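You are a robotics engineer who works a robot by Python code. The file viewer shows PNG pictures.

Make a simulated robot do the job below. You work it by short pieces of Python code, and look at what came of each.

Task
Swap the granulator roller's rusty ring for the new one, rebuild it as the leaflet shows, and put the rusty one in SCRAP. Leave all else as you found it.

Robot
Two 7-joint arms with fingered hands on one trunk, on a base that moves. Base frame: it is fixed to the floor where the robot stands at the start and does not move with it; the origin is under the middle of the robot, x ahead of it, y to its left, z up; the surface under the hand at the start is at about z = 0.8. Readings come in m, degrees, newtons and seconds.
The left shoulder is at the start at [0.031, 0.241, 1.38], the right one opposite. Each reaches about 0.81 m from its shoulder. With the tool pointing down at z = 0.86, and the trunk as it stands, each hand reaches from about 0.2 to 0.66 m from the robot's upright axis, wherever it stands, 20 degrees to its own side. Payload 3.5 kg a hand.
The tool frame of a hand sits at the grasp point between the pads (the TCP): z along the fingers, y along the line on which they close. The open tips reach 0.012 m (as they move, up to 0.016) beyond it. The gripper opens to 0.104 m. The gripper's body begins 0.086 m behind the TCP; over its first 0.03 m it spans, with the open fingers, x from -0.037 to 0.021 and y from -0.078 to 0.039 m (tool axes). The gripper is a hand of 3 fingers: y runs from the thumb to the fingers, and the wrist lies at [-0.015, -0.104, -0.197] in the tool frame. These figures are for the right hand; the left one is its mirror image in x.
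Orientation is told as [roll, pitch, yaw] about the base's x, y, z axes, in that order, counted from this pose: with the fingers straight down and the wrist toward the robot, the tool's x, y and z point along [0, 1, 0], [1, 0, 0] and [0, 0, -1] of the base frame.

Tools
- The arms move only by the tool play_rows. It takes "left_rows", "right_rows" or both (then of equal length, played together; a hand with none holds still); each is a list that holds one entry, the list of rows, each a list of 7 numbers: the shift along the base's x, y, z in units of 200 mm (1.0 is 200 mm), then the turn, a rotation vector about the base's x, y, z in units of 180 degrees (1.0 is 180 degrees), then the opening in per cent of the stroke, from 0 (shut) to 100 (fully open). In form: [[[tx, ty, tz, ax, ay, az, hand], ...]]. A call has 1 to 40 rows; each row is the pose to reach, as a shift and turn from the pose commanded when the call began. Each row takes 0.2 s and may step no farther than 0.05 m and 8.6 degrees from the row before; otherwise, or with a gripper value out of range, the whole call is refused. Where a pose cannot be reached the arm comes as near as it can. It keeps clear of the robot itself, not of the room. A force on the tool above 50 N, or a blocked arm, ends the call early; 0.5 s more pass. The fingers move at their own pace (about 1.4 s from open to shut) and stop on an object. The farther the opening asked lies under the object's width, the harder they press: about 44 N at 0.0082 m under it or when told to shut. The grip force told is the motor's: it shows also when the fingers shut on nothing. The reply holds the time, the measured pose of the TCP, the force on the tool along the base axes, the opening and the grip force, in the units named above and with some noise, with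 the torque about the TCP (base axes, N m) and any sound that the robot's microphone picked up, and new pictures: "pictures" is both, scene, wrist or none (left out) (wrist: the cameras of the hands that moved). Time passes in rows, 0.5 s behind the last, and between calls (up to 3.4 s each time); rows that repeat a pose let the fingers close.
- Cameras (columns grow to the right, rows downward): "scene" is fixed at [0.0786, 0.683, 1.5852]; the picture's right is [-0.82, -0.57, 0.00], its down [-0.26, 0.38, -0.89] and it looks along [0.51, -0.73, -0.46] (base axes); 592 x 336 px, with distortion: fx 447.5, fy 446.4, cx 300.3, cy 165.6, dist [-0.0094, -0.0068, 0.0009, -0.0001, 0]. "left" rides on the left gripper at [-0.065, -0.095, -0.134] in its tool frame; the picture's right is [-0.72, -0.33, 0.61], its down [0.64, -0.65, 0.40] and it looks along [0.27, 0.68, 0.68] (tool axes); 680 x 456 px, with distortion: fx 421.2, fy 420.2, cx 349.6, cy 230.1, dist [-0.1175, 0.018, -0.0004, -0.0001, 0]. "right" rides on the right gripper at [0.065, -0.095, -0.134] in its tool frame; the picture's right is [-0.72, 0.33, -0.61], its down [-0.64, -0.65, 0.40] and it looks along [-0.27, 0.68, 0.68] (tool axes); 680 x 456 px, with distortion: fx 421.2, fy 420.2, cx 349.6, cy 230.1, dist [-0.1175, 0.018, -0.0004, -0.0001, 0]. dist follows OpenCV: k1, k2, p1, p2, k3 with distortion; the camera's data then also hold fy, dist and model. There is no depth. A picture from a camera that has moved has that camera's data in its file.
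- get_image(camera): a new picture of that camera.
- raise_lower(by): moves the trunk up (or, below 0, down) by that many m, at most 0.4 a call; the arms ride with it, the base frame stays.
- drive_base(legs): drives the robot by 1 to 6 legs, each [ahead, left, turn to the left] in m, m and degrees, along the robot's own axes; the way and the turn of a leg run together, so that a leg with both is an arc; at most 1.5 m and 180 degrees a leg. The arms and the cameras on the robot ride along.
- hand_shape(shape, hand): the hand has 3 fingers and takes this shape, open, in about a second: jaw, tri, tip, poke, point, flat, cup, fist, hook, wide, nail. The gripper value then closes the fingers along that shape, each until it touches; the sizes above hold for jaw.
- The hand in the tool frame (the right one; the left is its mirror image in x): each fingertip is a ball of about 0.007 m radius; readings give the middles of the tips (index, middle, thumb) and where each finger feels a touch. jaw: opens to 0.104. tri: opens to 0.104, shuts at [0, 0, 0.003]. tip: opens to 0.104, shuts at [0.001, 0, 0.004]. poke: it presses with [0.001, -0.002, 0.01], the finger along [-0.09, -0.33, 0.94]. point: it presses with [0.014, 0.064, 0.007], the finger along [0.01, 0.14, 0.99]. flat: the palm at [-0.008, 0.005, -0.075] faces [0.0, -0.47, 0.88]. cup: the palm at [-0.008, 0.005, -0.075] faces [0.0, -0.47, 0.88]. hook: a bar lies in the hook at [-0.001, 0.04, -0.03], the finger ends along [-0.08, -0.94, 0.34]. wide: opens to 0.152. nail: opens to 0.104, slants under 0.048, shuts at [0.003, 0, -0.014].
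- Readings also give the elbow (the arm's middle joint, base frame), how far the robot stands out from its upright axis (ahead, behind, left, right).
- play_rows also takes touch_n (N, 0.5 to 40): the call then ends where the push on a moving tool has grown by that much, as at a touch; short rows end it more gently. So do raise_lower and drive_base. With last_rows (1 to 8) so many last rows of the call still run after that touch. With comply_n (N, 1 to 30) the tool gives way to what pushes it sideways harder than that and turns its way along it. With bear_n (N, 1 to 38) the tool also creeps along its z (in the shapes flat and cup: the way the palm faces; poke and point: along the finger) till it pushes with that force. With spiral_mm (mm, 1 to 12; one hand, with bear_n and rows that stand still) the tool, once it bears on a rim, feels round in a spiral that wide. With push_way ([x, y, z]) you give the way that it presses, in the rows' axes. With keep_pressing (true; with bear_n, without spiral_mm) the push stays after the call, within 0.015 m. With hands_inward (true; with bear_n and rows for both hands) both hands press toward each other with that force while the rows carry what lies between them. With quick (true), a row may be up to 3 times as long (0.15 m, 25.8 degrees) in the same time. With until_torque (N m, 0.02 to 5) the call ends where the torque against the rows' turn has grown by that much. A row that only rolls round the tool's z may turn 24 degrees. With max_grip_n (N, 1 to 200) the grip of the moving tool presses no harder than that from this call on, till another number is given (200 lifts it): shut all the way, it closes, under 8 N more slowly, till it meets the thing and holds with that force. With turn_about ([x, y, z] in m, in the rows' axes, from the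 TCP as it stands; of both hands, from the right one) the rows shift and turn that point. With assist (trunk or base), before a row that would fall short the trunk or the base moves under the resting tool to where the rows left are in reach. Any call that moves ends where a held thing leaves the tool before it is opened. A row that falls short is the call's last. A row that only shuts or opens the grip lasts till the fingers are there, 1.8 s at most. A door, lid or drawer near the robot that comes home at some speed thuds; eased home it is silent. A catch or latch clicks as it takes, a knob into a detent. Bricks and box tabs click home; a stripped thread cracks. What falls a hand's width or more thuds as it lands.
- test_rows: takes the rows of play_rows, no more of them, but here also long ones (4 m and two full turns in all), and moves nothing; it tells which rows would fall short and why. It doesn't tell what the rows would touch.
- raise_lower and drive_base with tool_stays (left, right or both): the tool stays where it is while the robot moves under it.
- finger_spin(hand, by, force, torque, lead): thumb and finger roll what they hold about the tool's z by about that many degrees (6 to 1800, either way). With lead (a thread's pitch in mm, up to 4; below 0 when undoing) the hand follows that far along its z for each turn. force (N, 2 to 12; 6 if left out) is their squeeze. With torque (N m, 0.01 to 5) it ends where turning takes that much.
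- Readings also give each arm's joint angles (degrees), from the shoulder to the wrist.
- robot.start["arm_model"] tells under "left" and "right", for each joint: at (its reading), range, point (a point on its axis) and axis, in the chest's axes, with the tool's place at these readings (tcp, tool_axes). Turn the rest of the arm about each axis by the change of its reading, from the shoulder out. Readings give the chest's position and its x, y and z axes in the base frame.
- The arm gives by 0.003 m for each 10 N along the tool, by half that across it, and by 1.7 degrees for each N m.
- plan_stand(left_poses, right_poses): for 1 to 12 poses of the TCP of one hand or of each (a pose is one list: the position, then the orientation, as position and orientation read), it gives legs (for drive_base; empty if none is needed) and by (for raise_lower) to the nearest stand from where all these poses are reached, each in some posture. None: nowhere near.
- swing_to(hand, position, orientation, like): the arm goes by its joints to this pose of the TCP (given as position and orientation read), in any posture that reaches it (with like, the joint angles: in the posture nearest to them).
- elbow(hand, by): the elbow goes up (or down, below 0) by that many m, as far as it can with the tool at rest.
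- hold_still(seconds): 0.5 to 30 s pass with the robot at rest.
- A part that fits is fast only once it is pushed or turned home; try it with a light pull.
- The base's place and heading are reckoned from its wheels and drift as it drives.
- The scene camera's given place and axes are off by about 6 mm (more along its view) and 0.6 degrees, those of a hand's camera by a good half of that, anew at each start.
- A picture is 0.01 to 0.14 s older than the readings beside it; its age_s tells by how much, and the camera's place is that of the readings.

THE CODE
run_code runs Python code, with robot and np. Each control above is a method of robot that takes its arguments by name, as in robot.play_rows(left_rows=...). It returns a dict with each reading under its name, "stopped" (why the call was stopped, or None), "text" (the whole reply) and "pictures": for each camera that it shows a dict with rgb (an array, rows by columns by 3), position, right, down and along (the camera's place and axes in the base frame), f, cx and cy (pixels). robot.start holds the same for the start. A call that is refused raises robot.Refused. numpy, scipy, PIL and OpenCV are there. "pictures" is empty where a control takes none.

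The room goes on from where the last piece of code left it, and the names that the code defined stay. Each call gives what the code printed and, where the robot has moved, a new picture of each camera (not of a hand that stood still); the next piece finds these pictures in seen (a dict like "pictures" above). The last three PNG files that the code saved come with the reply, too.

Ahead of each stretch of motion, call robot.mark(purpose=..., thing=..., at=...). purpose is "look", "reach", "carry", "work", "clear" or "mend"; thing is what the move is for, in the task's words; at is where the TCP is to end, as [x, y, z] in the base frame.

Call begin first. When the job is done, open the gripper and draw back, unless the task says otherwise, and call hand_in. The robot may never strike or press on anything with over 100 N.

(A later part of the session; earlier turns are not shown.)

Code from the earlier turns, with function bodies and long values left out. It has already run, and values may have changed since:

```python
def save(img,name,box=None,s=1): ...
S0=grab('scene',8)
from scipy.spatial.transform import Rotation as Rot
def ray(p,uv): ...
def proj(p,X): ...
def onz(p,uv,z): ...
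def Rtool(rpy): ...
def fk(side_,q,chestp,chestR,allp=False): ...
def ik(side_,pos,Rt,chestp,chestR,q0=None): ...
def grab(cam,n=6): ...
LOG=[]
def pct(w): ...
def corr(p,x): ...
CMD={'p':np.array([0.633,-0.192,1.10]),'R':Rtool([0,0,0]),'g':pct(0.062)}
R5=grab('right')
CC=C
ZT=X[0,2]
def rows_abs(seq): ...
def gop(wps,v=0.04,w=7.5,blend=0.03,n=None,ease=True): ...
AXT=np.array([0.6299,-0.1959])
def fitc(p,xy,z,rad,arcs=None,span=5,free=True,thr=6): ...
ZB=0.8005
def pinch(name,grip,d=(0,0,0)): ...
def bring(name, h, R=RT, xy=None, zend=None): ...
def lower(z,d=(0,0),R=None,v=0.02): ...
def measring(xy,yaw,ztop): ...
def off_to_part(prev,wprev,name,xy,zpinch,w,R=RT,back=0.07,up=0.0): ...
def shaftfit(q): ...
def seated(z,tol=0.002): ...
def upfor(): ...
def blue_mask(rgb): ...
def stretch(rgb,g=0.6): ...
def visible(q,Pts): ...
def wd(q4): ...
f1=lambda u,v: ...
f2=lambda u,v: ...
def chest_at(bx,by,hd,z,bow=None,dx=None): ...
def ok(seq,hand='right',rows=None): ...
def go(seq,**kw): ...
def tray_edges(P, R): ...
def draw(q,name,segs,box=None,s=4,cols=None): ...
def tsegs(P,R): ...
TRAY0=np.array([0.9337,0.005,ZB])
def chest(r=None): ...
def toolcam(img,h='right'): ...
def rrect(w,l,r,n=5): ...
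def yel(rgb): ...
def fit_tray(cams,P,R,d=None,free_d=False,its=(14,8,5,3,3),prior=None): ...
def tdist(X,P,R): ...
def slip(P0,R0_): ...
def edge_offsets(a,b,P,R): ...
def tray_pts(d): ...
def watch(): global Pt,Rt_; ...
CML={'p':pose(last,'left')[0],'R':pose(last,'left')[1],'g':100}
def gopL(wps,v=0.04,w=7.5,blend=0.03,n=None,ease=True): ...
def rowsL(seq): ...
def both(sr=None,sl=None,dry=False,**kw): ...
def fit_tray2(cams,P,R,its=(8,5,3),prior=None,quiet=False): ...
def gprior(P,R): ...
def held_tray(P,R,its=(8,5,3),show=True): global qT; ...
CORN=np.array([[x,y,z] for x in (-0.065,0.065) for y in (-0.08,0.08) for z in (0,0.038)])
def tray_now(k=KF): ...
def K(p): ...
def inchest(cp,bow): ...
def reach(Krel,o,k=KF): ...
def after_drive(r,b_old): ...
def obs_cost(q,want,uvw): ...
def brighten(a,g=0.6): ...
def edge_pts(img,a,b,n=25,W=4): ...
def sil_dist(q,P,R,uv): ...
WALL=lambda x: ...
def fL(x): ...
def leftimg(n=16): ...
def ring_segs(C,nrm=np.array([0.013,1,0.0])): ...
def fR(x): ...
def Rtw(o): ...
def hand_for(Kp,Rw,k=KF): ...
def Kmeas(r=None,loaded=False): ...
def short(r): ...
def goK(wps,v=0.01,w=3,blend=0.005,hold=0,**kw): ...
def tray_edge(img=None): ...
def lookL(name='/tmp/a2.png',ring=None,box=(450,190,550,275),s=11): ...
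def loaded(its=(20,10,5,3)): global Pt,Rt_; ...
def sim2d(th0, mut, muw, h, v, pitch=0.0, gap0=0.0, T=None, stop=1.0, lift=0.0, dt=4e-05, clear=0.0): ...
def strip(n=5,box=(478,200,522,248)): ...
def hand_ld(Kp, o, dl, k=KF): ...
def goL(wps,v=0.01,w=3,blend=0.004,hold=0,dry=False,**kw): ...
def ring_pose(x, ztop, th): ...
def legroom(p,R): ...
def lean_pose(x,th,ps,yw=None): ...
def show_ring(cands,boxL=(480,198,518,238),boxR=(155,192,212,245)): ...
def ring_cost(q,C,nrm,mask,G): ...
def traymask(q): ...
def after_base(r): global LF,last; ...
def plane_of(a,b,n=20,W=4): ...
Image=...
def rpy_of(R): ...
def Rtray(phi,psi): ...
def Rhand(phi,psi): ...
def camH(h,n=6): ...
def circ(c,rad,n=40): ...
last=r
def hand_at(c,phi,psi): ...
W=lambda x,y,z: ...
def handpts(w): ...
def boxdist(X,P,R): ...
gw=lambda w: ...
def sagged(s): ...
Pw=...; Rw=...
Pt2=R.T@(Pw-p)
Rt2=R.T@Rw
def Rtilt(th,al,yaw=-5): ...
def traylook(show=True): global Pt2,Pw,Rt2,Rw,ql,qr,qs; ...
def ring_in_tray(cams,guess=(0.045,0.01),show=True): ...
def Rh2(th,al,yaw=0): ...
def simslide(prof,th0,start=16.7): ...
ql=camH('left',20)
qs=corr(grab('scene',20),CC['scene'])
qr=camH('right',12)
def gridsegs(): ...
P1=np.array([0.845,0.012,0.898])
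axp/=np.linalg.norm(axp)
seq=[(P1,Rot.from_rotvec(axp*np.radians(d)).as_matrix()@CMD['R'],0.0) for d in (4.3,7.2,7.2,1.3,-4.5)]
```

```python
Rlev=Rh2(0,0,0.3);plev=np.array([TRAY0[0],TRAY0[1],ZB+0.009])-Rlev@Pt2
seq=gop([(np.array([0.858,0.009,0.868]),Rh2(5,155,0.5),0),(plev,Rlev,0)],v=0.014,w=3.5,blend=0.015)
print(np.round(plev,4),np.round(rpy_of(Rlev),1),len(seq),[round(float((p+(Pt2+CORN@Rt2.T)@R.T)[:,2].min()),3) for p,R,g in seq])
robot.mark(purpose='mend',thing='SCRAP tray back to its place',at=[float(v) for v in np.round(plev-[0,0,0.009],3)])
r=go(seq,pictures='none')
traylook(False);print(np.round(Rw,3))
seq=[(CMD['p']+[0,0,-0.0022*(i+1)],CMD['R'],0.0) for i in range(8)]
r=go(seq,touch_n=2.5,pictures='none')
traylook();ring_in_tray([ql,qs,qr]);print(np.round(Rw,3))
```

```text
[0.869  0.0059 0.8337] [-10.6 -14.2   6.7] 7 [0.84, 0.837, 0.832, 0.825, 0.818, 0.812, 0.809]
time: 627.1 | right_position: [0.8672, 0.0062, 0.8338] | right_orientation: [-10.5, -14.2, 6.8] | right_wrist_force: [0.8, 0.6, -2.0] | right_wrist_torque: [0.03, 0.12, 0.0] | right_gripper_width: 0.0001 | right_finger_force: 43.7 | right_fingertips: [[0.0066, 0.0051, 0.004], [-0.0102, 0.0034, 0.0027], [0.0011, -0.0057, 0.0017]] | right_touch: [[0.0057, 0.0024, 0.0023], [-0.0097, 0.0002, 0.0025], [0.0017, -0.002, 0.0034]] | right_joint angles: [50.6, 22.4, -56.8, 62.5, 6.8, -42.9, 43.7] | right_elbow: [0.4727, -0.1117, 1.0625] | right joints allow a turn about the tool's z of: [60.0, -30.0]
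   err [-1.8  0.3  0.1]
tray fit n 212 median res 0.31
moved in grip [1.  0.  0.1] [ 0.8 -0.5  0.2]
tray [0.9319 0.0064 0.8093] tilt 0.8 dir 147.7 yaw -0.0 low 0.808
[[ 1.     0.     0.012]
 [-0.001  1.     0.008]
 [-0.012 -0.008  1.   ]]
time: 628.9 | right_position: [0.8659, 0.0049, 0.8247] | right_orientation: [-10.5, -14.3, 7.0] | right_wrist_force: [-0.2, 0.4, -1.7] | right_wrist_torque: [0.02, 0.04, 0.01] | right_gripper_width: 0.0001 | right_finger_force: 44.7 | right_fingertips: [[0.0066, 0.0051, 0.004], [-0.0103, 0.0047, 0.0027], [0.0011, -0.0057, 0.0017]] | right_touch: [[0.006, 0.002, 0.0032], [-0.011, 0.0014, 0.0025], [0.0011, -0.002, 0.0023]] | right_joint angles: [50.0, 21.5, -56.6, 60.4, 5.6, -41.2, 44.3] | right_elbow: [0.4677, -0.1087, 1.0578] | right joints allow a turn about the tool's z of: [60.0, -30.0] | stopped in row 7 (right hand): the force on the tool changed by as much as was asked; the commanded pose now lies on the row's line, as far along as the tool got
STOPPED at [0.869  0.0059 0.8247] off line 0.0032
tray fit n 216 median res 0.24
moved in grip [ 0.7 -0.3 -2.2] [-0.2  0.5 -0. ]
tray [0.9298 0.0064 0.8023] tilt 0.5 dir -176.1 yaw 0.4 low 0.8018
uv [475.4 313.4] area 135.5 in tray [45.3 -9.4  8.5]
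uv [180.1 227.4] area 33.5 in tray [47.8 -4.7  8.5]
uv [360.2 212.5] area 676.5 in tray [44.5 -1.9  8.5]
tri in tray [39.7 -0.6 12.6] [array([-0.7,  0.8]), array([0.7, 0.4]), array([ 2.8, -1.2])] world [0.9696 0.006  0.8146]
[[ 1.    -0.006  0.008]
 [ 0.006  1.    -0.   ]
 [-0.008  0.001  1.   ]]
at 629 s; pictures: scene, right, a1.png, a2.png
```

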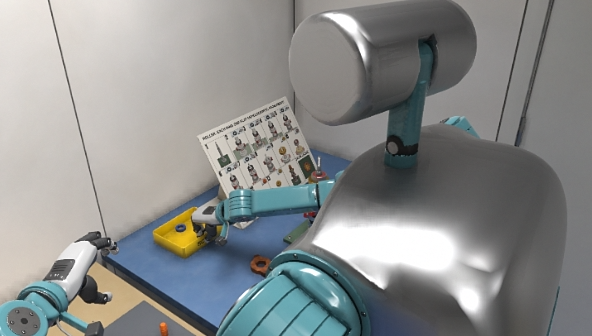

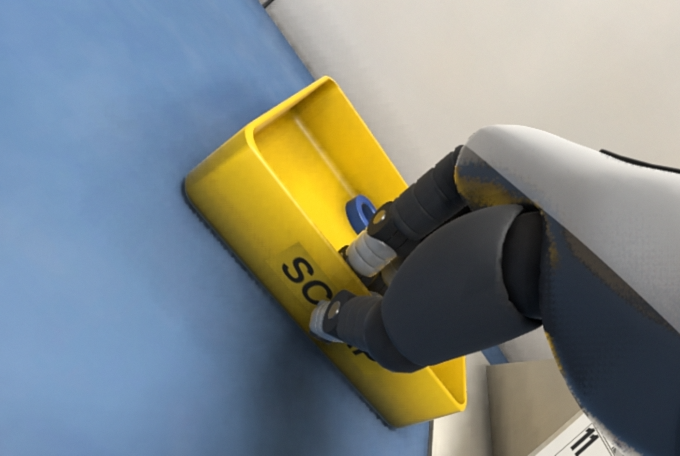

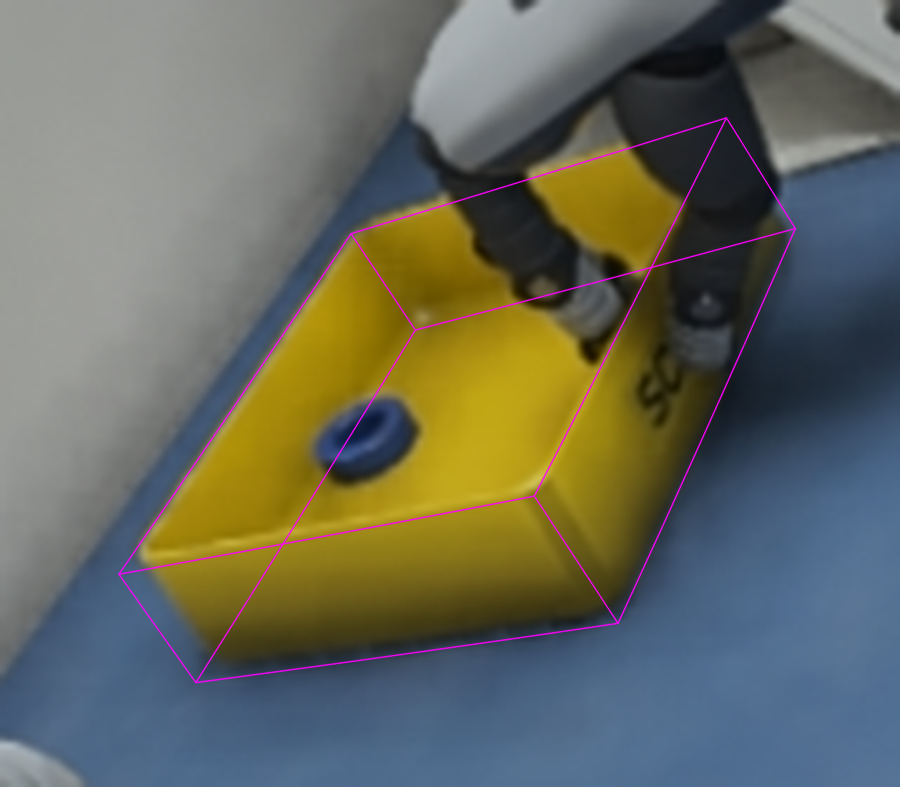

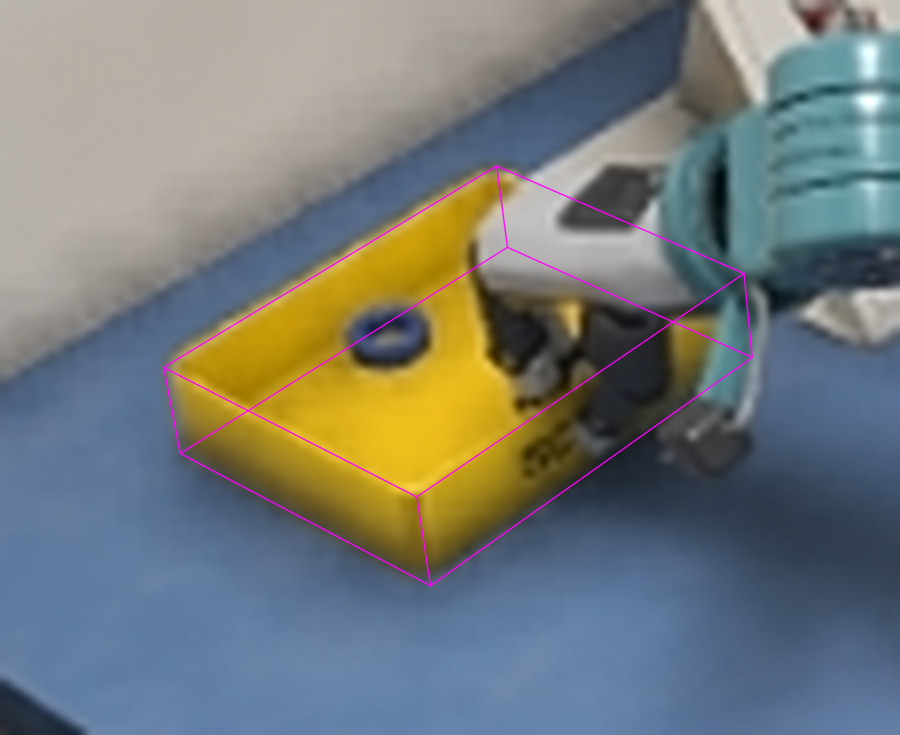

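```python
p0,R0_=CMD['p'].copy()+[-0.002,-0.0005,0],CMD['R']
s1=[(p0,R0_,gw(0.024))]
keep=dict(CMD);CMD['p'],CMD['R'],CMD['g']=s1[-1]
s2=gop([(p0+[0,0,0.03],R0_,gw(0.03)),(np.array([0.875,0.0,0.895]),Rtool([5,-10,-22]),gw(0.045))],v=0.02,w=7,blend=0.015);CMD.update(keep)
robot.mark(purpose='clear',thing='SCRAP tray',at=[0.875,0.0,0.895])
r=go(s1+s2,pictures='none')
ql=camH('left',8);qs=corr(grab('scene',8),CC['scene']);qr=camH('right')
Pw,Rw=fit_tray2([ql,qs,qr],Pw,Rw);print(np.round(Pw,4),np.round(Rw,3));ring_in_tray([ql,qs,qr])
box=(140,195,240,265)
M_=Image.new('RGB',(1400,490));M_.paste(Image.fromarray(S0['rgb']).crop(box).resize((700,490),Image.LANCZOS),(0,0));M_.paste(Image.fromarray(qs['rgb']).crop(box).resize((700,490),Image.LANCZOS),(700,0));M_.save('/tmp/a1.png')
hs=sorted({(round(L['chest position'][2],3),round(float(np.hypot(L['chest position'][0]-L['robot x, y, heading'][0],L['chest position'][1]-L['robot x, y, heading'][1])),3),round(L['chest axes'][2][0],3),L['stands out'][0]) for L in LOG if 'chest position' in L and L['chest position'][2]<1.23})
print(hs[:5],hs[-8:])
tgt=(np.array([0.977,0.002,0.812]),Rtool([20,0,-90]),25.)
print(robot.test_rows(right_rows=[rows_abs([tgt])])['text'][:900])
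```

```text
time: 631.1 | right_position: [0.874, -0.0001, 0.8945] | right_orientation: [4.9, -10.1, -22.1] | right_wrist_force: [0.6, -0.3, -0.4] | right_wrist_torque: [-0.01, 0.01, 0.03] | right_gripper_width: 0.0443 | right_finger_force: 0.1 | right_fingertips: [[0.0057, 0.03, 0.0048], [-0.0102, 0.029, 0.0032], [0.0002, -0.0312, 0.0029]] | right_joint angles: [51.8, 18.9, -44.7, 67.2, 5.6, -63.1, 60.6] | right_elbow: [0.4826, -0.1029, 1.0719] | right joints allow a turn about the tool's z of: [50.0, -80.0]
   err [-1.  -0.1 -0.5]
tray fit n 243 median res 0.23
[0.9275 0.0063 0.8019] [[ 1.    -0.01   0.01 ]
 [ 0.01   1.     0.006]
 [-0.01  -0.006  1.   ]]
uv [476.3 313.4] area 135.0 in tray [45.9 -9.4  8.5]
uv [180.5 227.5] area 32.5 in tray [49.2 -5.6  8.5]
uv [257.8 236.2] area 1233.0 in tray [47.  -5.9  8.5]
tri in tray [42.9 -3.4 12.3] [array([-1.2,  0.2]), array([0.7, 0. ]), array([-1.1,  0.1])] world [0.9706 0.0034 0.8138]
[(0.907, 0.17, 0.472, 0.473), (0.907, 0.17, 0.472, 0.474), (0.907, 0.171, 0.472, 0.351), (0.907, 0.171, 0.472, 0.474)] [(0.907, 0.17, 0.472, 0.473), (0.907, 0.17, 0.472, 0.474), (0.907, 0.171, 0.472, 0.351), (0.907, 0.171, 0.472, 0.474)]
right hand would fall short: row 1 (row 1: the arm is stretched; short by 0.077 m and 40.0 degrees; the last pose is in reach with the trunk moved by -0.25 m; with assist the robot looks for a place from which the rows are in reach)
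right fingertips at the last pose, as now bent (base frame): [[0.982, -0.028, 0.81], [0.966, -0.027, 0.804], [0.976, 0.033, 0.809]]
at 631 s; pictures: scene, right, a1.png
```

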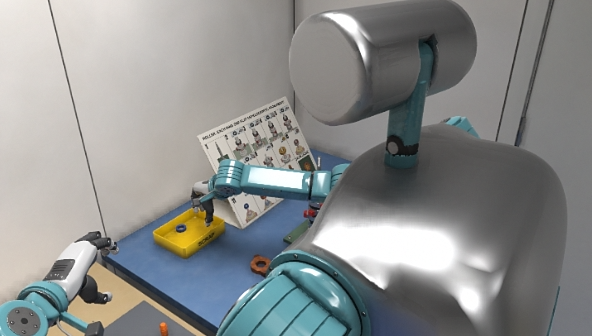

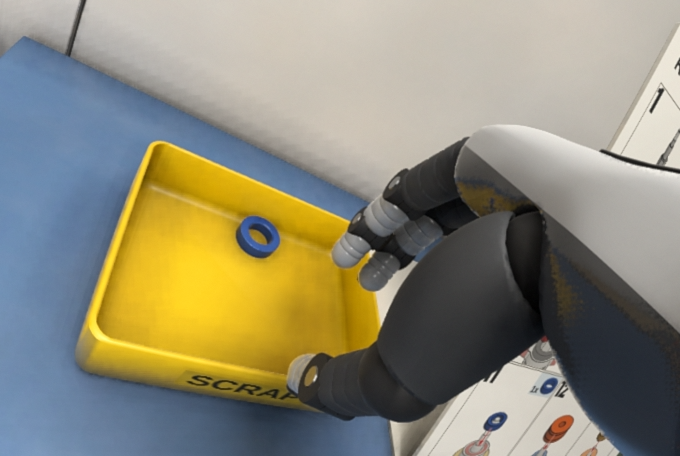

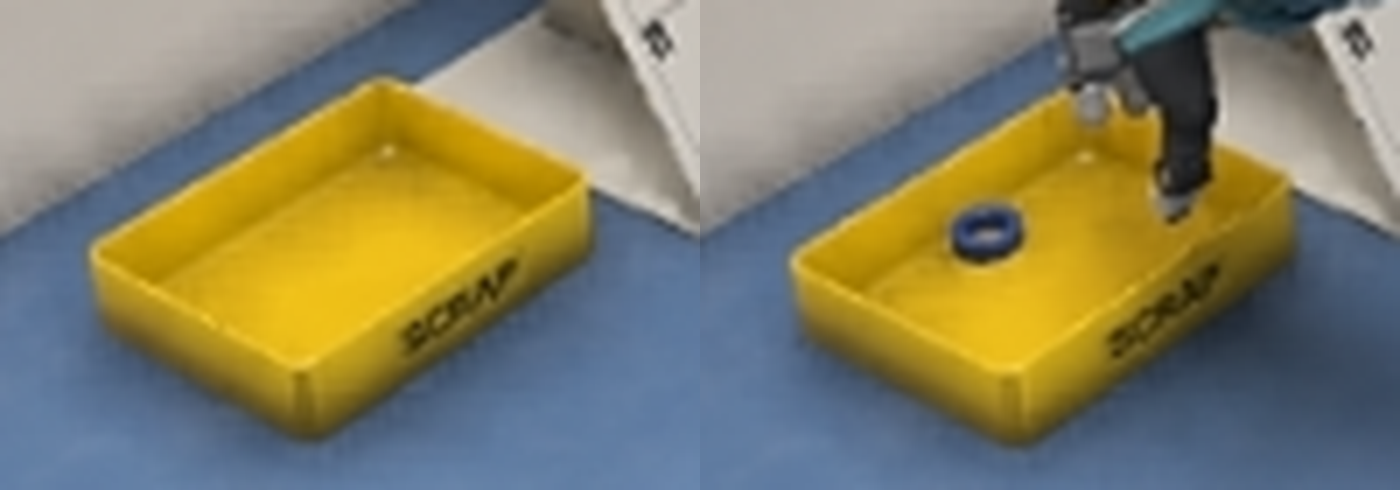

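```python
cp,cR=chest();qn=np.array(last['right_joint angles'])
def chest_at(d,bow=1.0):
    f=d/0.347*bow
    return cp+np.array([0.137*f,0,-d]),Rot.from_euler('y',22.8*f,degrees=True).as_matrix()@cR
def segdist(a,b,c,d_):
    A=np.linspace(a,b,30);B=np.linspace(c,d_,20);return np.linalg.norm(A[:,None]-B[None],axis=2).min()
def armcheck(pos,R,d,bow,q0):
    c1,c2=chest_at(d,bow);q,e,el=ik('right',np.array(pos),R,c1,c2,q0);pts=fk('right',q,c1,c2,True)[2]
    s0,s1=np.array([*AXT[:2],0.8]),np.array([*AXT[:2],ZT])
    return q,e,el,min(segdist(pts[1],pts[3],s0,s1),segdist(pts[3],pts[5],s0,s1))
for lean in (20,30):
  for bow in (0,1):
    for d in (0.12,0.16,0.2,0.25):
        q,e,el,ds=armcheck([0.9735,0.002,0.81],Rtool([lean,0,-88]),d,bow,qn)
        q2,e2,el2,ds2=armcheck([0.89,0.0,0.885],Rtool([lean,0,-80]),d,bow,qn)
        print(lean,bow,d,np.round(q),round(e,1),np.round(el,2),round(ds,3),'| pre',np.round(el2,2),round(ds2,3))
for z,x in ((0.85,0.9735),(0.81,0.95),(0.81,0.93),(0.81,0.91)):
    print(z,x,robot.test_rows(right_rows=[rows_abs([(np.array([x,0.002,z]),Rtool([20,0,-88]),25.)])])['text'].split('\n')[0][:230])
```

```text
20 0 0.12 [ 76.  -8. -18.  11. -27. -63. 117.] 56.7 [0.55 0.03 1.06] 0.235 | pre [ 0.53 -0.01  1.01] 0.211
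20 0 0.16 [ 79.  -9. -15.  11. -29. -67. 114.] 50.3 [0.55 0.03 1.04] 0.237 | pre [ 0.54 -0.01  0.99] 0.205
20 0 0.2 [ 83.  -9. -12.  11. -30. -71. 112.] 45.9 [0.55 0.03 1.02] 0.238 | pre [ 0.55 -0.01  0.97] 0.204
20 0 0.25 [ 88.  -9. -10.  11. -31. -74. 109.] 43.1 [0.55 0.03 0.99] 0.239 | pre [ 0.56 -0.01  0.96] 0.196
20 1 0.12 [ 84. -10.  -9.  11. -37. -70. 116.] 23.0 [0.59 0.04 1.06] 0.235 | pre [ 0.55 -0.    0.96] 0.211
20 1 0.16 [ 90. -10. -17.  11. -28. -77. 115.] 6.4 [0.61 0.04 1.04] 0.235 | pre [0.57 0.   0.92] 0.207
20 1 0.2 [ 91.  -1. -47.  34.   3. -94. 116.] 0.0 [0.63 0.   0.98] 0.198 | pre [0.58 0.04 0.89] 0.241
20 1 0.25 [  91.    1.  -36.   50.   -7. -107.  109.] 0.0 [ 0.64 -0.01  0.91] 0.185 | pre [0.61 0.06 0.86] 0.253
30 0 0.12 [ 74.  -9. -14.  11. -36. -59. 125.] 40.1 [0.54 0.03 1.05] 0.238 | pre [ 0.51 -0.02  0.97] 0.204
30 0 0.16 [ 78. -10.  -6.  11. -42. -62. 122.] 32.6 [0.55 0.03 1.03] 0.24 | pre [ 0.52 -0.03  0.95] 0.2
30 0 0.2 [ 81. -10.  -5.  11. -42. -66. 119.] 27.4 [0.55 0.03 1.01] 0.241 | pre [ 0.53 -0.02  0.93] 0.2
30 0 0.25 [ 86. -10. -14.  11. -31. -71. 116.] 23.6 [0.55 0.04 0.98] 0.242 | pre [ 0.54 -0.01  0.9 ] 0.202
30 1 0.12 [ 82. -11. -11.  11. -40. -66. 125.] 5.7 [0.59 0.04 1.05] 0.239 | pre [ 0.53 -0.02  0.93] 0.206
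30 1 0.16 [ 79.  -1. -40.  39. -10. -86. 123.] 0.0 [ 0.6  -0.    0.97] 0.198 | pre [ 0.55 -0.01  0.89] 0.206
30 1 0.2 [ 79.   1. -34.  53. -15. -95. 117.] 0.0 [ 0.61 -0.01  0.92] 0.186 | pre [0.57 0.02 0.86] 0.221
30 1 0.25 [  80.   -2.  -24.   65.  -25. -103.  106.] 0.0 [ 0.62 -0.    0.86] 0.195 | pre [0.59 0.05 0.83] 0.244
0.85 0.9735 right hand would fall short: row 1 (row 1: the arm is stretched; short by 0.058 m and 35.0 degrees; the last pose is in reach with the trunk moved by -0.3 m; with assist the robot looks for a place from which the rows are in reach
0.81 0.95 right hand would fall short: row 1 (row 1: the arm is stretched; short by 0.059 m and 34.0 degrees; the last pose is in reach with the trunk moved by -0.25 m; with assist the robot looks for a place from which the rows are in reac
0.81 0.93 right hand would fall short: row 1 (row 1: the arm is stretched; short by 0.046 m and 30.0 degrees; the last pose is in reach with the trunk moved by -0.2 m; with assist the robot looks for a place from which the rows are in reach
0.81 0.91 right hand would fall short: row 1 (row 1: the arm is stretched; short by 0.035 m and 25.0 degrees; the last pose is in reach with the trunk moved by -0.2 m; with assist the robot looks for a place from which the rows are in reach
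at 631 s; pictures: scene
```

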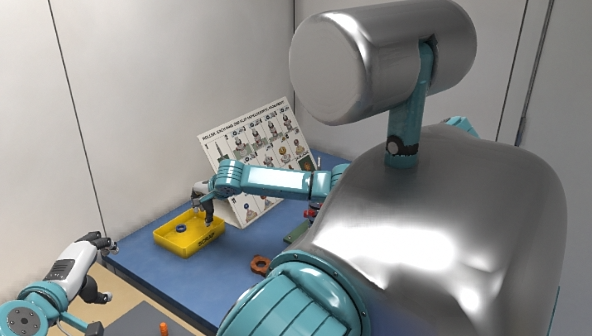

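```python
b0=np.array(last['robot x, y, heading'])
def chest_for(bx,by,th,dz=0):
    Rz=Rot.from_euler('z',th-b0[2],degrees=True).as_matrix();c=cp-[b0[0],b0[1],0]
    return np.array([bx,by,dz])+Rz@c,Rz@cR
def chk(side_,pos,R,base,q0):
    c1,c2=chest_for(*base);q,e,el=ik(side_,np.array(pos,float),R,c1,c2,q0);pts=fk(side_,q,c1,c2,True)[2]
    s0,s1=np.array([*AXT[:2],0.8]),np.array([*AXT[:2],ZT])
    return q,round(e,1),np.round(el,2),round(min(segdist(pts[1],pts[3],s0,s1),segdist(pts[3],pts[5],s0,s1)),3)
qLn=np.array(last['left_joint angles'])
for base in [(0.215,0.222,35),(0.215,0.222,45),(0.215,0.222,55)]:
    print(base)
    q=qn
    for nm,pos,R in [('now',CMD['p'],CMD['R']),('pick20',[0.9735,0.002,0.805],Rtool([20,0,-88])),('pick28',[0.9735,0.002,0.805],Rtool([28,0,-88])),('lift',[0.93,0.0,0.92],Rtool([20,0,-70])),('mid',[0.76,-0.08,1.06],Rtool([20,0,-45])),('over',[0.63,-0.196,1.085],Rtool([20,0,-30])),('seat',[0.63,-0.196,1.01],Rtool([20,0,-30])),('over60',[0.63,-0.196,1.085],Rtool([20,0,-60])),('seat60',[0.63,-0.196,1.01],Rtool([20,0,-60]))]:
        q,e,el,ds=chk('right',pos,R,base,q);print('  ',nm,np.round(q),e,el,ds)
    print('   left',chk('left',CML['p'],CML['R'],base,qLn))
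```

```text
(0.215, 0.222, 35)
   now [-10.  51.  10. 108.  10. -71.  72.] 0.0 [ 0.52 -0.15  1.07] 0.104
   pick20 [ 44.  16.  31.  42. -48. -69. 107.] 0.0 [0.62 0.09 1.05] 0.283
   pick28 [ 39.  11.  37.  52. -53. -63. 109.] 0.0 [0.59 0.1  1.02] 0.295
   lift [ 33.   7.  39.  91. -37. -82.  64.] 0.0 [0.56 0.1  1.  ] 0.287
   mid [  63.    1.   77.  139.  -35. -105.  -27.] 0.0 [0.63 0.18 1.1 ] 0.221
   over [ 138.   38.   77.  132.  -75.  -87. -107.] 0.0 [ 0.65 -0.02  1.41] 0.242
   seat [ 132.   47.   92.  131.  -63.  -85. -116.] 0.0 [ 0.66 -0.06  1.36] 0.184
   over60 [128.  27.  83. 144. -59. -75. -85.] 4.1 [0.66 0.04 1.39] 0.241
   seat60 [123.  37. 102. 144. -40. -76. -96.] 0.0 [0.68 0.   1.35] 0.184
   left (array([ 60.3333,   7.9162, -54.6191,  72.7627, 109.1496, -50.7181, -53.7813]), np.float64(0.0), array([0.32, 0.61, 1.09]), np.float64(0.767))
(0.215, 0.222, 45)
   now [-16.  27.  40. 113.   6. -72.  47.] 0.0 [ 0.48 -0.07  1.  ] 0.168
   pick20 [ 38.  14.  56.  57. -56. -66.  94.] 0.0 [0.61 0.14 1.02] 0.329
   pick28 [ 33.  12.  54.  64. -52. -61. 100.] 0.0 [0.59 0.13 1.  ] 0.323
   lift [ 34.   6.  59.  98. -40. -78.  52.] 0.0 [0.57 0.16 1.  ] 0.315
   mid [  79.   16.   90.  139.  -40. -101.  -48.] 0.0 [0.69 0.2  1.17] 0.221
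   over [ 138.   56.   64.  127.  -74.  -99. -107.] 0.0 [ 0.68 -0.03  1.36] 0.24
   seat [ 134.   63.   79.  125.  -65.  -94. -114.] 0.0 [ 0.68 -0.05  1.33] 0.181
   over60 [131.  45.  71. 141. -60. -83. -87.] 0.0 [0.7  0.03 1.37] 0.242
   seat60 [127.  54.  89. 139. -45. -82. -97.] 0.0 [ 0.7  -0.    1.33] 0.184
   left (array([ 65.7238,  -7.2756, -58.386 ,  54.6424, 115.2334, -55.9933, -64.0023]), np.float64(0.0), array([0.31, 0.57, 1.12]), np.float64(0.767))
(0.215, 0.222, 55)
   now [-24.  19.  56. 115.  11. -69.  42.] 0.0 [ 0.47 -0.04  1.  ] 0.186
   pick20 [ 32.  18.  70.  65. -52. -65.  87.] 0.0 [0.62 0.17 1.01] 0.351
   pick28 [ 28.  14.  70.  71. -49. -59.  92.] 0.0 [0.59 0.17 0.99] 0.345
   lift [ 37.   9.  78. 103. -39. -73.  40.] 0.0 [0.6  0.22 1.01] 0.327
   mid [ 87.  36.  95. 137. -44. -99. -62.] 0.0 [0.74 0.19 1.22] 0.221
   over [ 144.   75.   48.  119.  -69. -111. -103.] 0.0 [ 0.7  -0.02  1.31] 0.23
   seat [ 129.   81.   73.  117.  -60. -105. -108.] 0.0 [ 0.7  -0.04  1.27] 0.171
   over60 [134.  65.  60. 134. -60. -93. -84.] 0.0 [0.72 0.03 1.33] 0.242
   seat60 [126.  71.  80. 132. -47. -89. -91.] 0.0 [0.72 0.01 1.29] 0.183
   left (array([ 80.5557, -23.    , -89.7083,  29.8634, 158.8899, -57.466 , -84.8688]), np.float64(3.7), array([0.32, 0.53, 1.19]), np.float64(0.764))
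at 631 s; pictures: none, as the robot has not moved
```

```python
RBL=Rtool([22,0,-89])
robot.mark(purpose='mend',thing='blue ring in the SCRAP tray',at=[0.878,0.002,0.885])
seq=gop([(np.array([0.878,0.002,0.885]),RBL,pct(0.042))],v=0.02,w=7.5)
print(len(seq),ok(seq))
if ok(seq):
    r=robot.hand_shape(shape='nail',hand='right');last=r;CMD['g']=100.
    print(r['right_fingertips'],r['right_gripper_width'])
    seq=gop([(np.array([0.878,0.002,0.885]),RBL,pct(0.042))],v=0.02,w=7.5)
    r=go(seq,pictures='none')
    qr=camH('right');save(qr['rgb'],'/tmp/a1.png',s=1.5)
    ql=camH('left');u=proj(ql,CMD['p'])[0];save(brighten(ql['rgb']),'/tmp/a2.png',box=(int(u[0])-70,int(u[1])-90,int(u[0])+70,int(u[1])+50),s=6)
```

```text
12 True
[[0.0, 0.0579, 0.0026], [-0.0093, -0.0035, -0.0441], [0.0005, -0.059, 0.0023]] 0.0989
time: 635.0 | right_position: [0.8761, 0.0022, 0.8833] | right_orientation: [21.9, 0.0, -89.1] | right_wrist_force: [0.0, -0.4, 0.1] | right_wrist_torque: [0.0, 0.01, -0.02] | right_gripper_width: 0.0422 | right_finger_force: 0.0 | right_fingertips: [[0.001, 0.0264, -0.0135], [-0.0091, -0.0047, -0.048], [0.0002, -0.0276, -0.0151]] | right_joint angles: [65.1, -5.1, -36.4, 26.2, -13.9, -79.9, 123.8] | right_elbow: [0.5272, 0.0223, 1.1222] | right joints allow a turn about the tool's z of: [0.0, -120.0]
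   err [-1.9  0.2 -1.7]
at 635 s; pictures: scene, right, a1.png, a2.png
```

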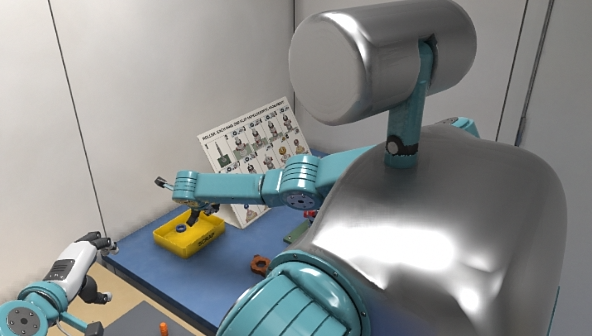

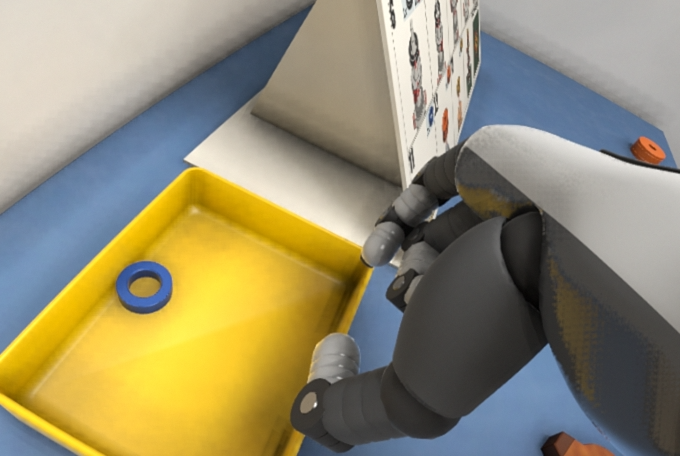

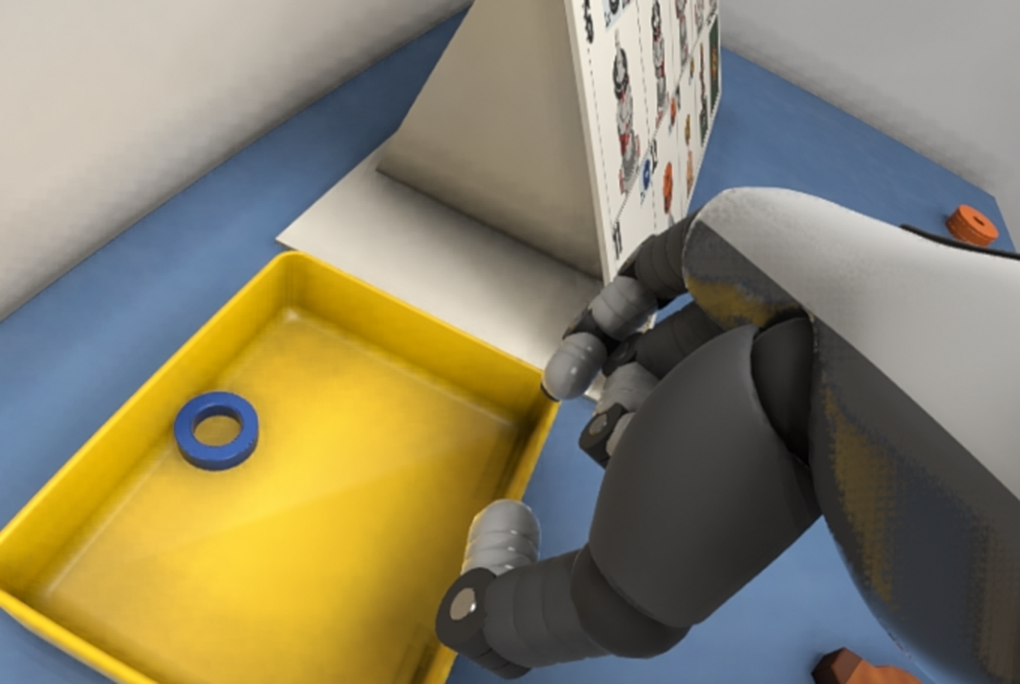

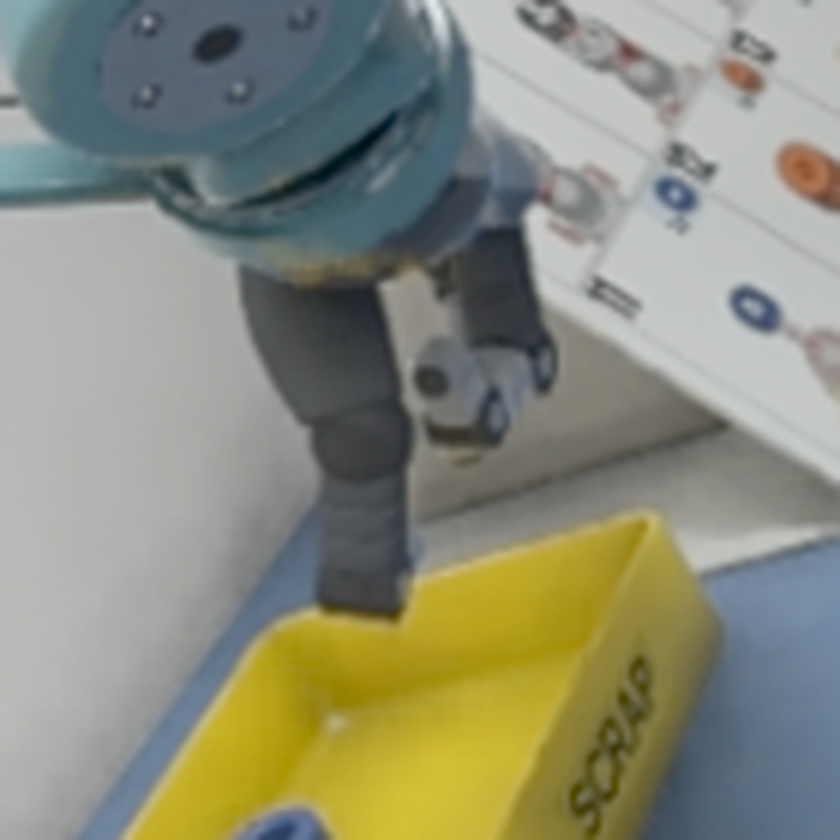

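```python
qt=toolcam(grab('right',8))
def onx(q,uv,x):
    o,d=ray(q,uv);return o+d*(x-o[0])/d[0]
tips=np.array(last['right_fingertips'])
for nm,uv,x in (('thumb pin',(309,402),0.0085),('middle pin',(397,285),-0.001),('index pin',(385,216),0.009)):
    print(nm,np.round(onx(qt,uv,x)*1000,1))
def ball(c,r=0.007):
    v=c-qt['position'];v/=np.linalg.norm(v);a=np.cross(v,[1,0,0]);a/=np.linalg.norm(a);b=np.cross(v,a);t=np.linspace(0,2*np.pi,40)[:,None]
    return c+r*(a*np.cos(t)+b*np.sin(t))
q2=dict(qt);q2['rgb']=brighten(qt['rgb'],0.6)
segs=[ball(t) for t in tips]
for th in (22,32):
    u=np.array([np.sin(np.radians(th)),0,-np.cos(np.radians(th))]);c=np.array([0.0006,-0.0006,-0.0143]);segs.append(np.array([c,c+0.049*u]))
draw(q2,'/tmp/a1.png',segs,box=(270,160,480,456),s=3.6)
```

```text
thumb pin [  8.5 -50.5 -24.6]
middle pin [ -1.   -0.6 -34.1]
index pin [  9.   35.1 -23.8]
at 635 s; pictures: a1.png
```

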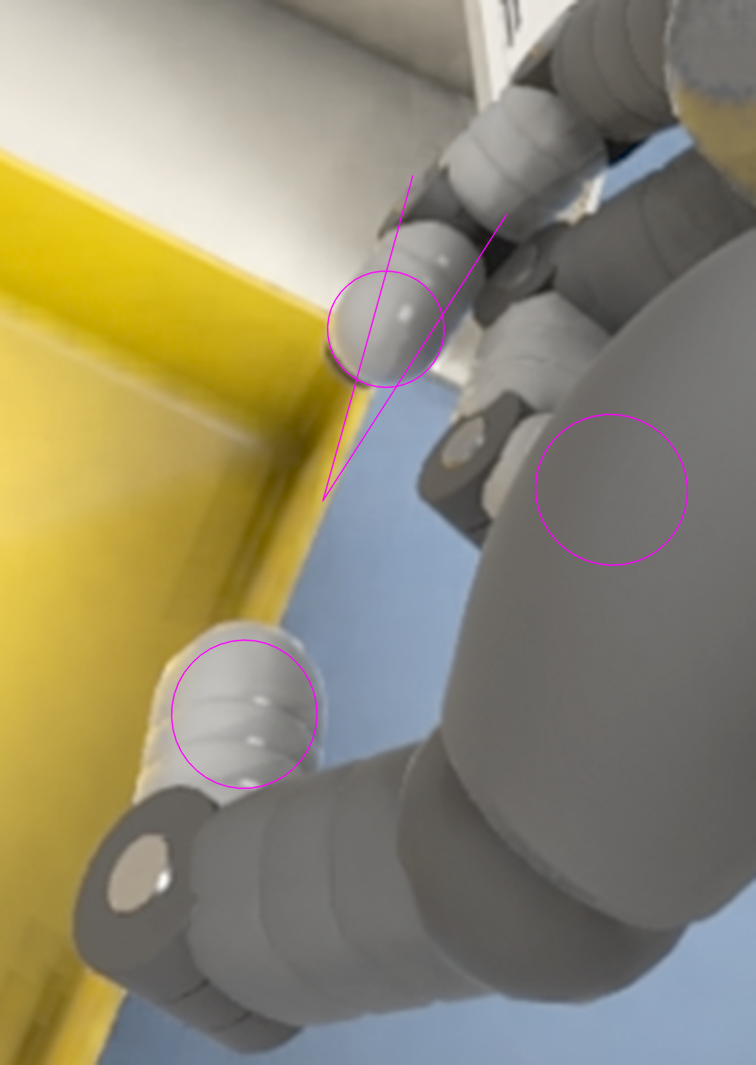

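```python
cp,cR=chest();b0=np.array(last['robot x, y, heading']);qn=np.array(last['right_joint angles']);qLn=np.array(last['left_joint angles'])
print('shoulder',np.round(fk('right',qn,cp,cR,True)[2][1],3),'wrist',np.round(fk('right',qn,cp,cR,True)[2][5],3))
qr=camH('right',8);ql=camH('left',8);qs=corr(grab('scene',8),CC['scene'])
Pw,Rw=fit_tray2([ql,qs,qr],Pw,Rw);print(np.round(Pw,4),np.round(Rw,3));ring_in_tray([qr])
o=fitc(qr,(0.973,0.002),0.8145,0.0142);o2=fitc(qr,(0.973,0.002),0.8145,0.0088);print(o,o2)
draw(qr,'/tmp/a1.png',[circ([*o[0],0.8145],o[1]),circ([*o2[0],0.8145],o2[1])]+[Pw+np.array([[0.0615,-0.03,z],[0.0615,0.03,z]])@Rw.T for z in (0.0035,0.038)])
for base in [(0.218,0.224,50),(0.218,0.224,55),(0.218,0.224,60),(0.218,0.224,65)]:
    print(base,'pick',chk('right',[0.973,0.002,0.797],Rtool([0,0,-89]),base,[38,14,56,50,-56,-66,94]),'\n   now',chk('right',CMD['p'],CMD['R'],base,[38,14,56,70,-56,-66,94]),'\n   left',chk('left',CML['p'],CML['R'],base,qLn))
draw(R5,'/tmp/a2.png',[np.array([[0.0786,0.683,0.0],[0.0786,0.683,0.8]]),circ([0.218,0.224,0.0],0.56)[2:16]],box=(0,0,680,456),s=1.6)
```

```text
shoulder [ 0.256 -0.024  1.253] wrist [0.786 0.105 1.062]
tray fit n 231 median res 0.31
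[0.9298 0.0044 0.8011] [[ 1.    -0.014 -0.024]
 [ 0.014  1.    -0.008]
 [ 0.024  0.008  1.   ]]
uv [144.3 285.7] area 2154.5 in tray [46.7 -5.6  8.5]
(array([0.9723, 0.0035]), np.float64(0.013909467807763708), 64, 120) (array([0.9731, 0.0027]), np.float64(0.008259312708933481), 58, 120)
(0.218, 0.224, 50) pick (array([ 50.9565,  33.8011,  65.1026,  22.6141, -69.205 , -72.1474,  93.9609]), np.float64(0.0), array([0.7 , 0.12, 1.1 ]), np.float64(0.323)) 
   now (array([ 27.0998,  -0.4235,  63.6286, 104.7923, -48.581 , -80.187 ,  72.557 ]), np.float64(0.0), array([0.53, 0.19, 0.98]), np.float64(0.335)) 
   left (array([ 69.5438, -14.4867, -63.5247,  44.8017, 122.7939, -57.5212, -70.3353]), np.float64(0.0), array([0.31, 0.55, 1.14]), np.float64(0.767))
(0.218, 0.224, 55) pick (array([ 44.7782,  33.706 ,  72.7903,  33.2283, -67.4103, -72.603 ,  87.0842]), np.float64(0.0), array([0.69, 0.15, 1.08]), np.float64(0.343)) 
   now (array([ 33.1388,  -0.5695,  77.2548, 106.7709, -50.3824, -73.4601,  64.1557]), np.float64(0.0), array([0.55, 0.23, 0.99]), np.float64(0.34)) 
   left (array([ 80.3524, -23.    , -89.3724,  30.0578, 158.3515, -57.737 , -84.6579]), np.float64(1.5), array([0.32, 0.53, 1.19]), np.float64(0.765))
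(0.218, 0.224, 60) pick (array([ 38.6467,  35.7332,  78.2857,  38.3183, -63.7989, -72.9478,  83.24  ]), np.float64(0.0), array([0.69, 0.16, 1.07]), np.float64(0.358)) 
   now (array([ 32.5736,   2.5368,  84.8357, 108.0224, -47.8516, -72.61  ,  60.6836]), np.float64(0.0), array([0.56, 0.25, 0.99]), np.float64(0.34)) 
   left (array([ 79.7174, -23.    , -89.9528,  38.0417, 156.7187, -51.3594, -83.352 ]), np.float64(19.9), array([0.29, 0.54, 1.18]), np.float64(0.761))
(0.218, 0.224, 65) pick (array([ 31.7617,  38.3658,  83.6855,  40.7838, -59.5853, -73.2571,  80.8706]), np.float64(0.0), array([0.69, 0.17, 1.06]), np.float64(0.369)) 
   now (array([ 27.248 ,   6.0167,  89.4296, 108.5332, -43.2251, -75.1207,  60.8426]), np.float64(0.0), array([0.56, 0.25, 0.98]), np.float64(0.34)) 
   left (array([ 78.5446, -23.    , -89.9723,  45.315 , 154.1066, -45.7662, -81.9328]), np.float64(39.5), array([0.26, 0.54, 1.18]), np.float64(0.756))
at 635 s; pictures: a1.png, a2.png
```

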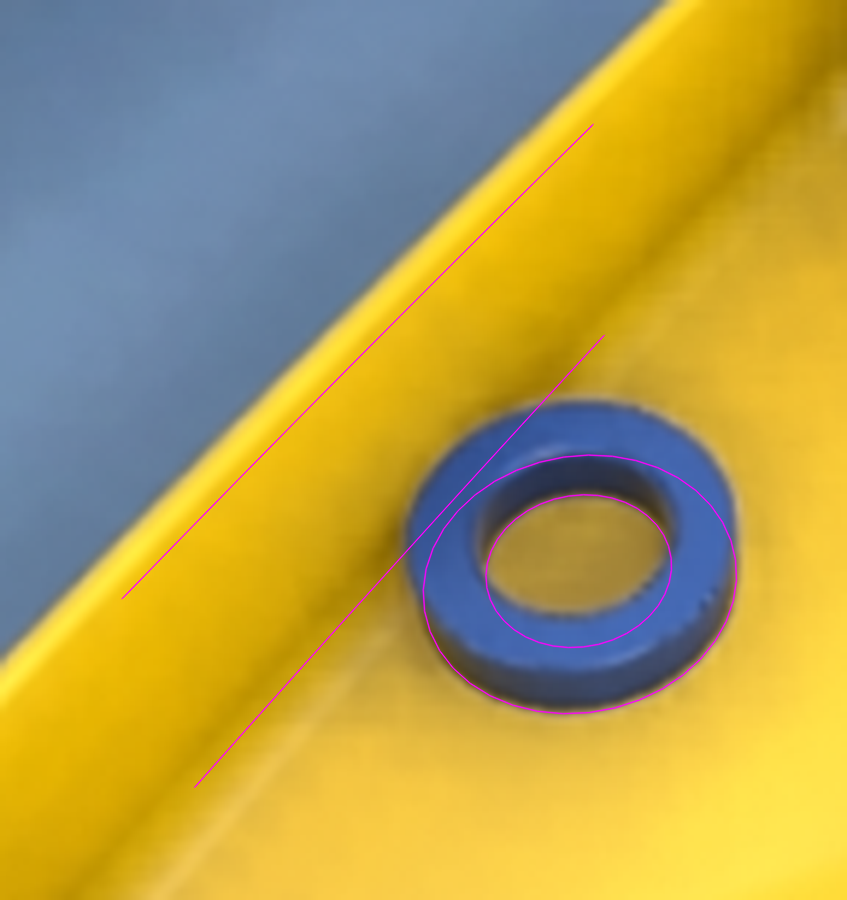

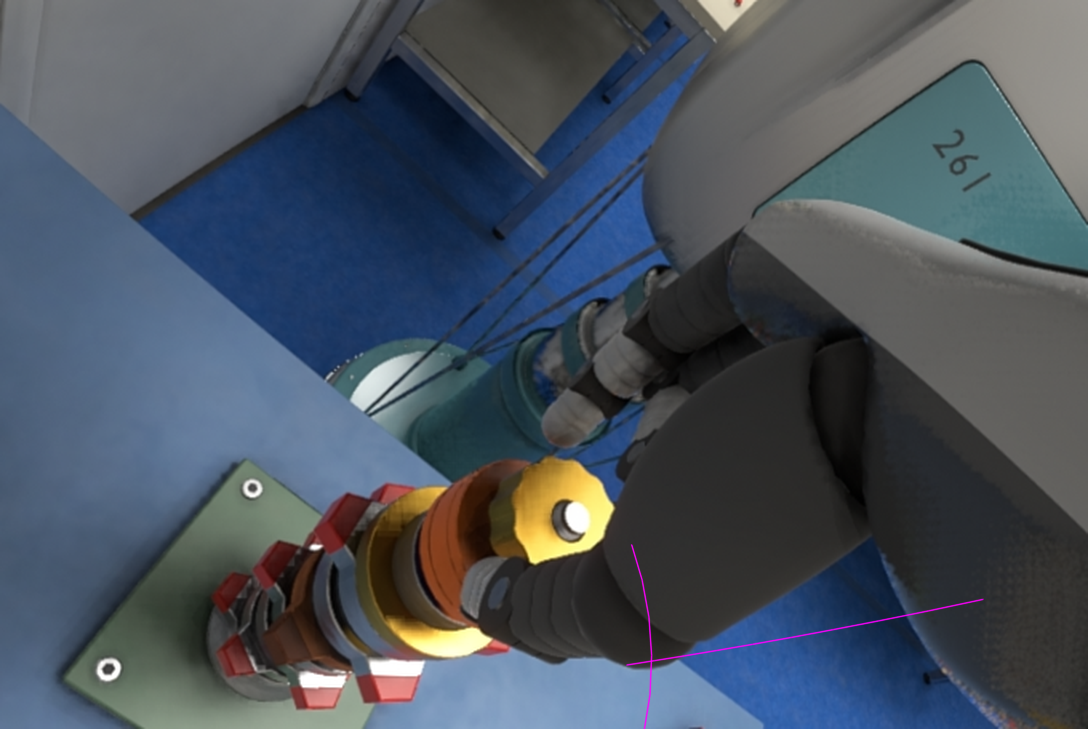

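```python
base=(0.218,0.2,55.4)
print('pick',chk('right',[0.973,0.002,0.797],Rtool([0,0,-89]),base,[38,14,56,50,-56,-66,94]),'\n   left',chk('left',CML['p'],CML['R'],base,qLn))
robot.mark(purpose='mend',thing='blue ring in the SCRAP tray',at=[0.878,0.002,0.885])
r=robot.drive_base(legs=[[0.007,-0.0247,55]],tool_stays='both');last=r
print(r['text'])
after_drive(r,np.zeros(3))
```

```text
pick (array([ 46.1862,  31.676 ,  72.4783,  34.2634, -69.0462, -73.7498,  88.402 ]), np.float64(0.0), array([0.69, 0.14, 1.08]), np.float64(0.332)) 
   left (array([ 80.9978, -23.    , -89.7129,  26.1633, 159.818 , -61.032 , -86.2045]), np.float64(5.5), array([0.32, 0.51, 1.19]), np.float64(0.759))
time: 642.5
left_position: [0.6869, 0.3829, 1.0599]
left_orientation: [-10.4, -40.3, -48.5]
left_wrist_force: [1.2, 0.4, 0.9]
left_wrist_torque: [-0.02, -0.03, -0.02]
left_gripper_width: 0.0618
left_finger_force: 0.0
left_shape: jaw
left_fingertips: [[-0.0053, 0.038, 0.0041], [0.0112, 0.0381, 0.0037], [-0.001, -0.0402, 0.0026]]
left_joint angles: [64.3, -14.4, -46.3, 45.7, 105.1, -65.2, -67.0]
left_elbow: [0.3144, 0.5272, 1.1245]
right_position: [0.8779, 0.0077, 0.8842]
right_orientation: [22.0, 0.2, -88.5]
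right_wrist_force: [0.6, 0.9, -0.2]
right_wrist_torque: [0.01, 0.0, 0.0]
right_gripper_width: 0.0431
right_finger_force: 0.1
right_shape: nail
right_fingertips: [[0.001, 0.0279, -0.0146], [-0.0088, -0.0041, -0.0474], [0.0007, -0.0288, -0.0152]]
right_joint angles: [-9.9, 52.6, 10.9, 103.0, 13.7, -107.0, 141.7]
right_elbow: [0.601, -0.0964, 1.0726]
trunk travel left (down, up): [-0.349, 0.405]
robot x, y, heading: [0.2184, 0.2014, 48.2]
stands out: [0.576, 0.24, 0.305, 0.664]
chest position: [0.2381, 0.2247, 1.2548]
chest axes: [[0.6618, 0.7441, -0.0918], [-0.7472, 0.6646, 0.0], [0.061, 0.0686, 0.9958]]
cut short: leg 1
at 643 s; pictures: scene, right, left
```

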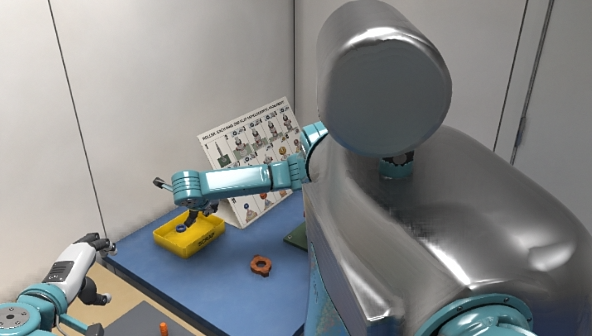

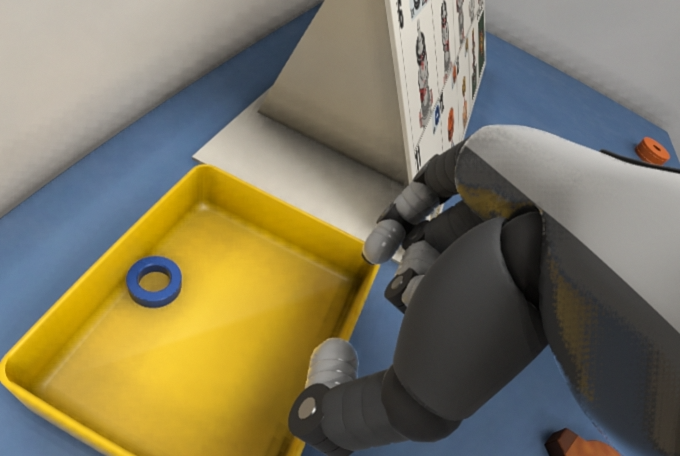

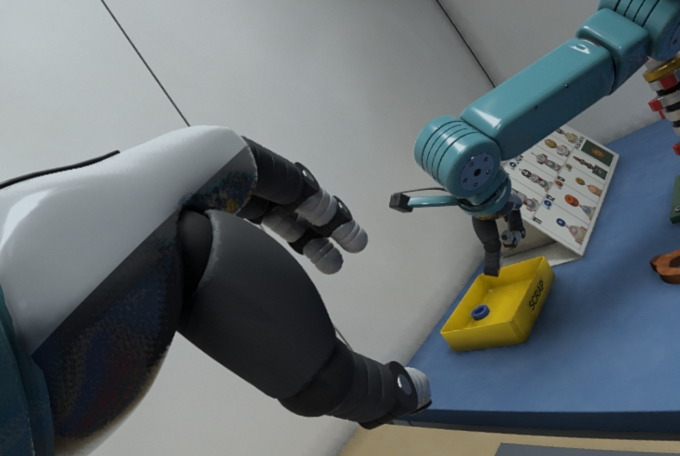

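```python
print(r['stopped'],r.get('sound'))
qr=camH('right',8)
def ringtop(q,xy,z,show=True):
    # top face: outer edge on the side away from the camera, hole edge on the side toward it
    v=np.degrees(np.arctan2(xy[1]-q['position'][1],xy[0]-q['position'][0]))
    o=fitc(q,xy,z,0.0145,[(v-80,v+80)],span=7,free=False);o2=fitc(q,o[0],z,0.00875,[(v+105,v+255)],span=4,free=False)
    if show: draw(q,'/tmp/a1.png',[circ([*o[0],z],0.0145),circ([*o2[0],z],0.00875),circ([*o[0],z-0.01],0.0145)])
    print('outer',np.round(o[0],4),o[2:],'hole',np.round(o2[0],4),o2[2:]);return (o[0]+o2[0])/2
c0=onz(qr,(154,278),0.8145)[:2];BR=ringtop(qr,c0,0.8145)
CMD['g']=pct(0.042)
NP=np.array([0.0006,-0.0006,-0.0143])
RV0=Rtool([0,0,-88])
for z in (0.84,0.8115):
    p=np.array([*BR,z])-RV0@NP
    print(np.round(p,4),robot.test_rows(right_rows=[rows_abs([(p,RV0,40.)])])['text'].split('\n')[0][:250])
```

```text
None None
outer [0.9758 0.0015] (51, 53) hole [0.9751 0.002 ] (49, 50)
[0.9749 0.0011 0.8257] every row is in reach
[0.9749 0.0011 0.7972] right hand would fall short: row 1 (row 1: the arm is stretched; short by 0.004 m and 1.0 degrees; the last pose is in reach with the trunk moved by -0.1 m; with assist the robot looks for a place from which the rows are in reach)
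at 643 s; pictures: scene, a1.png
```

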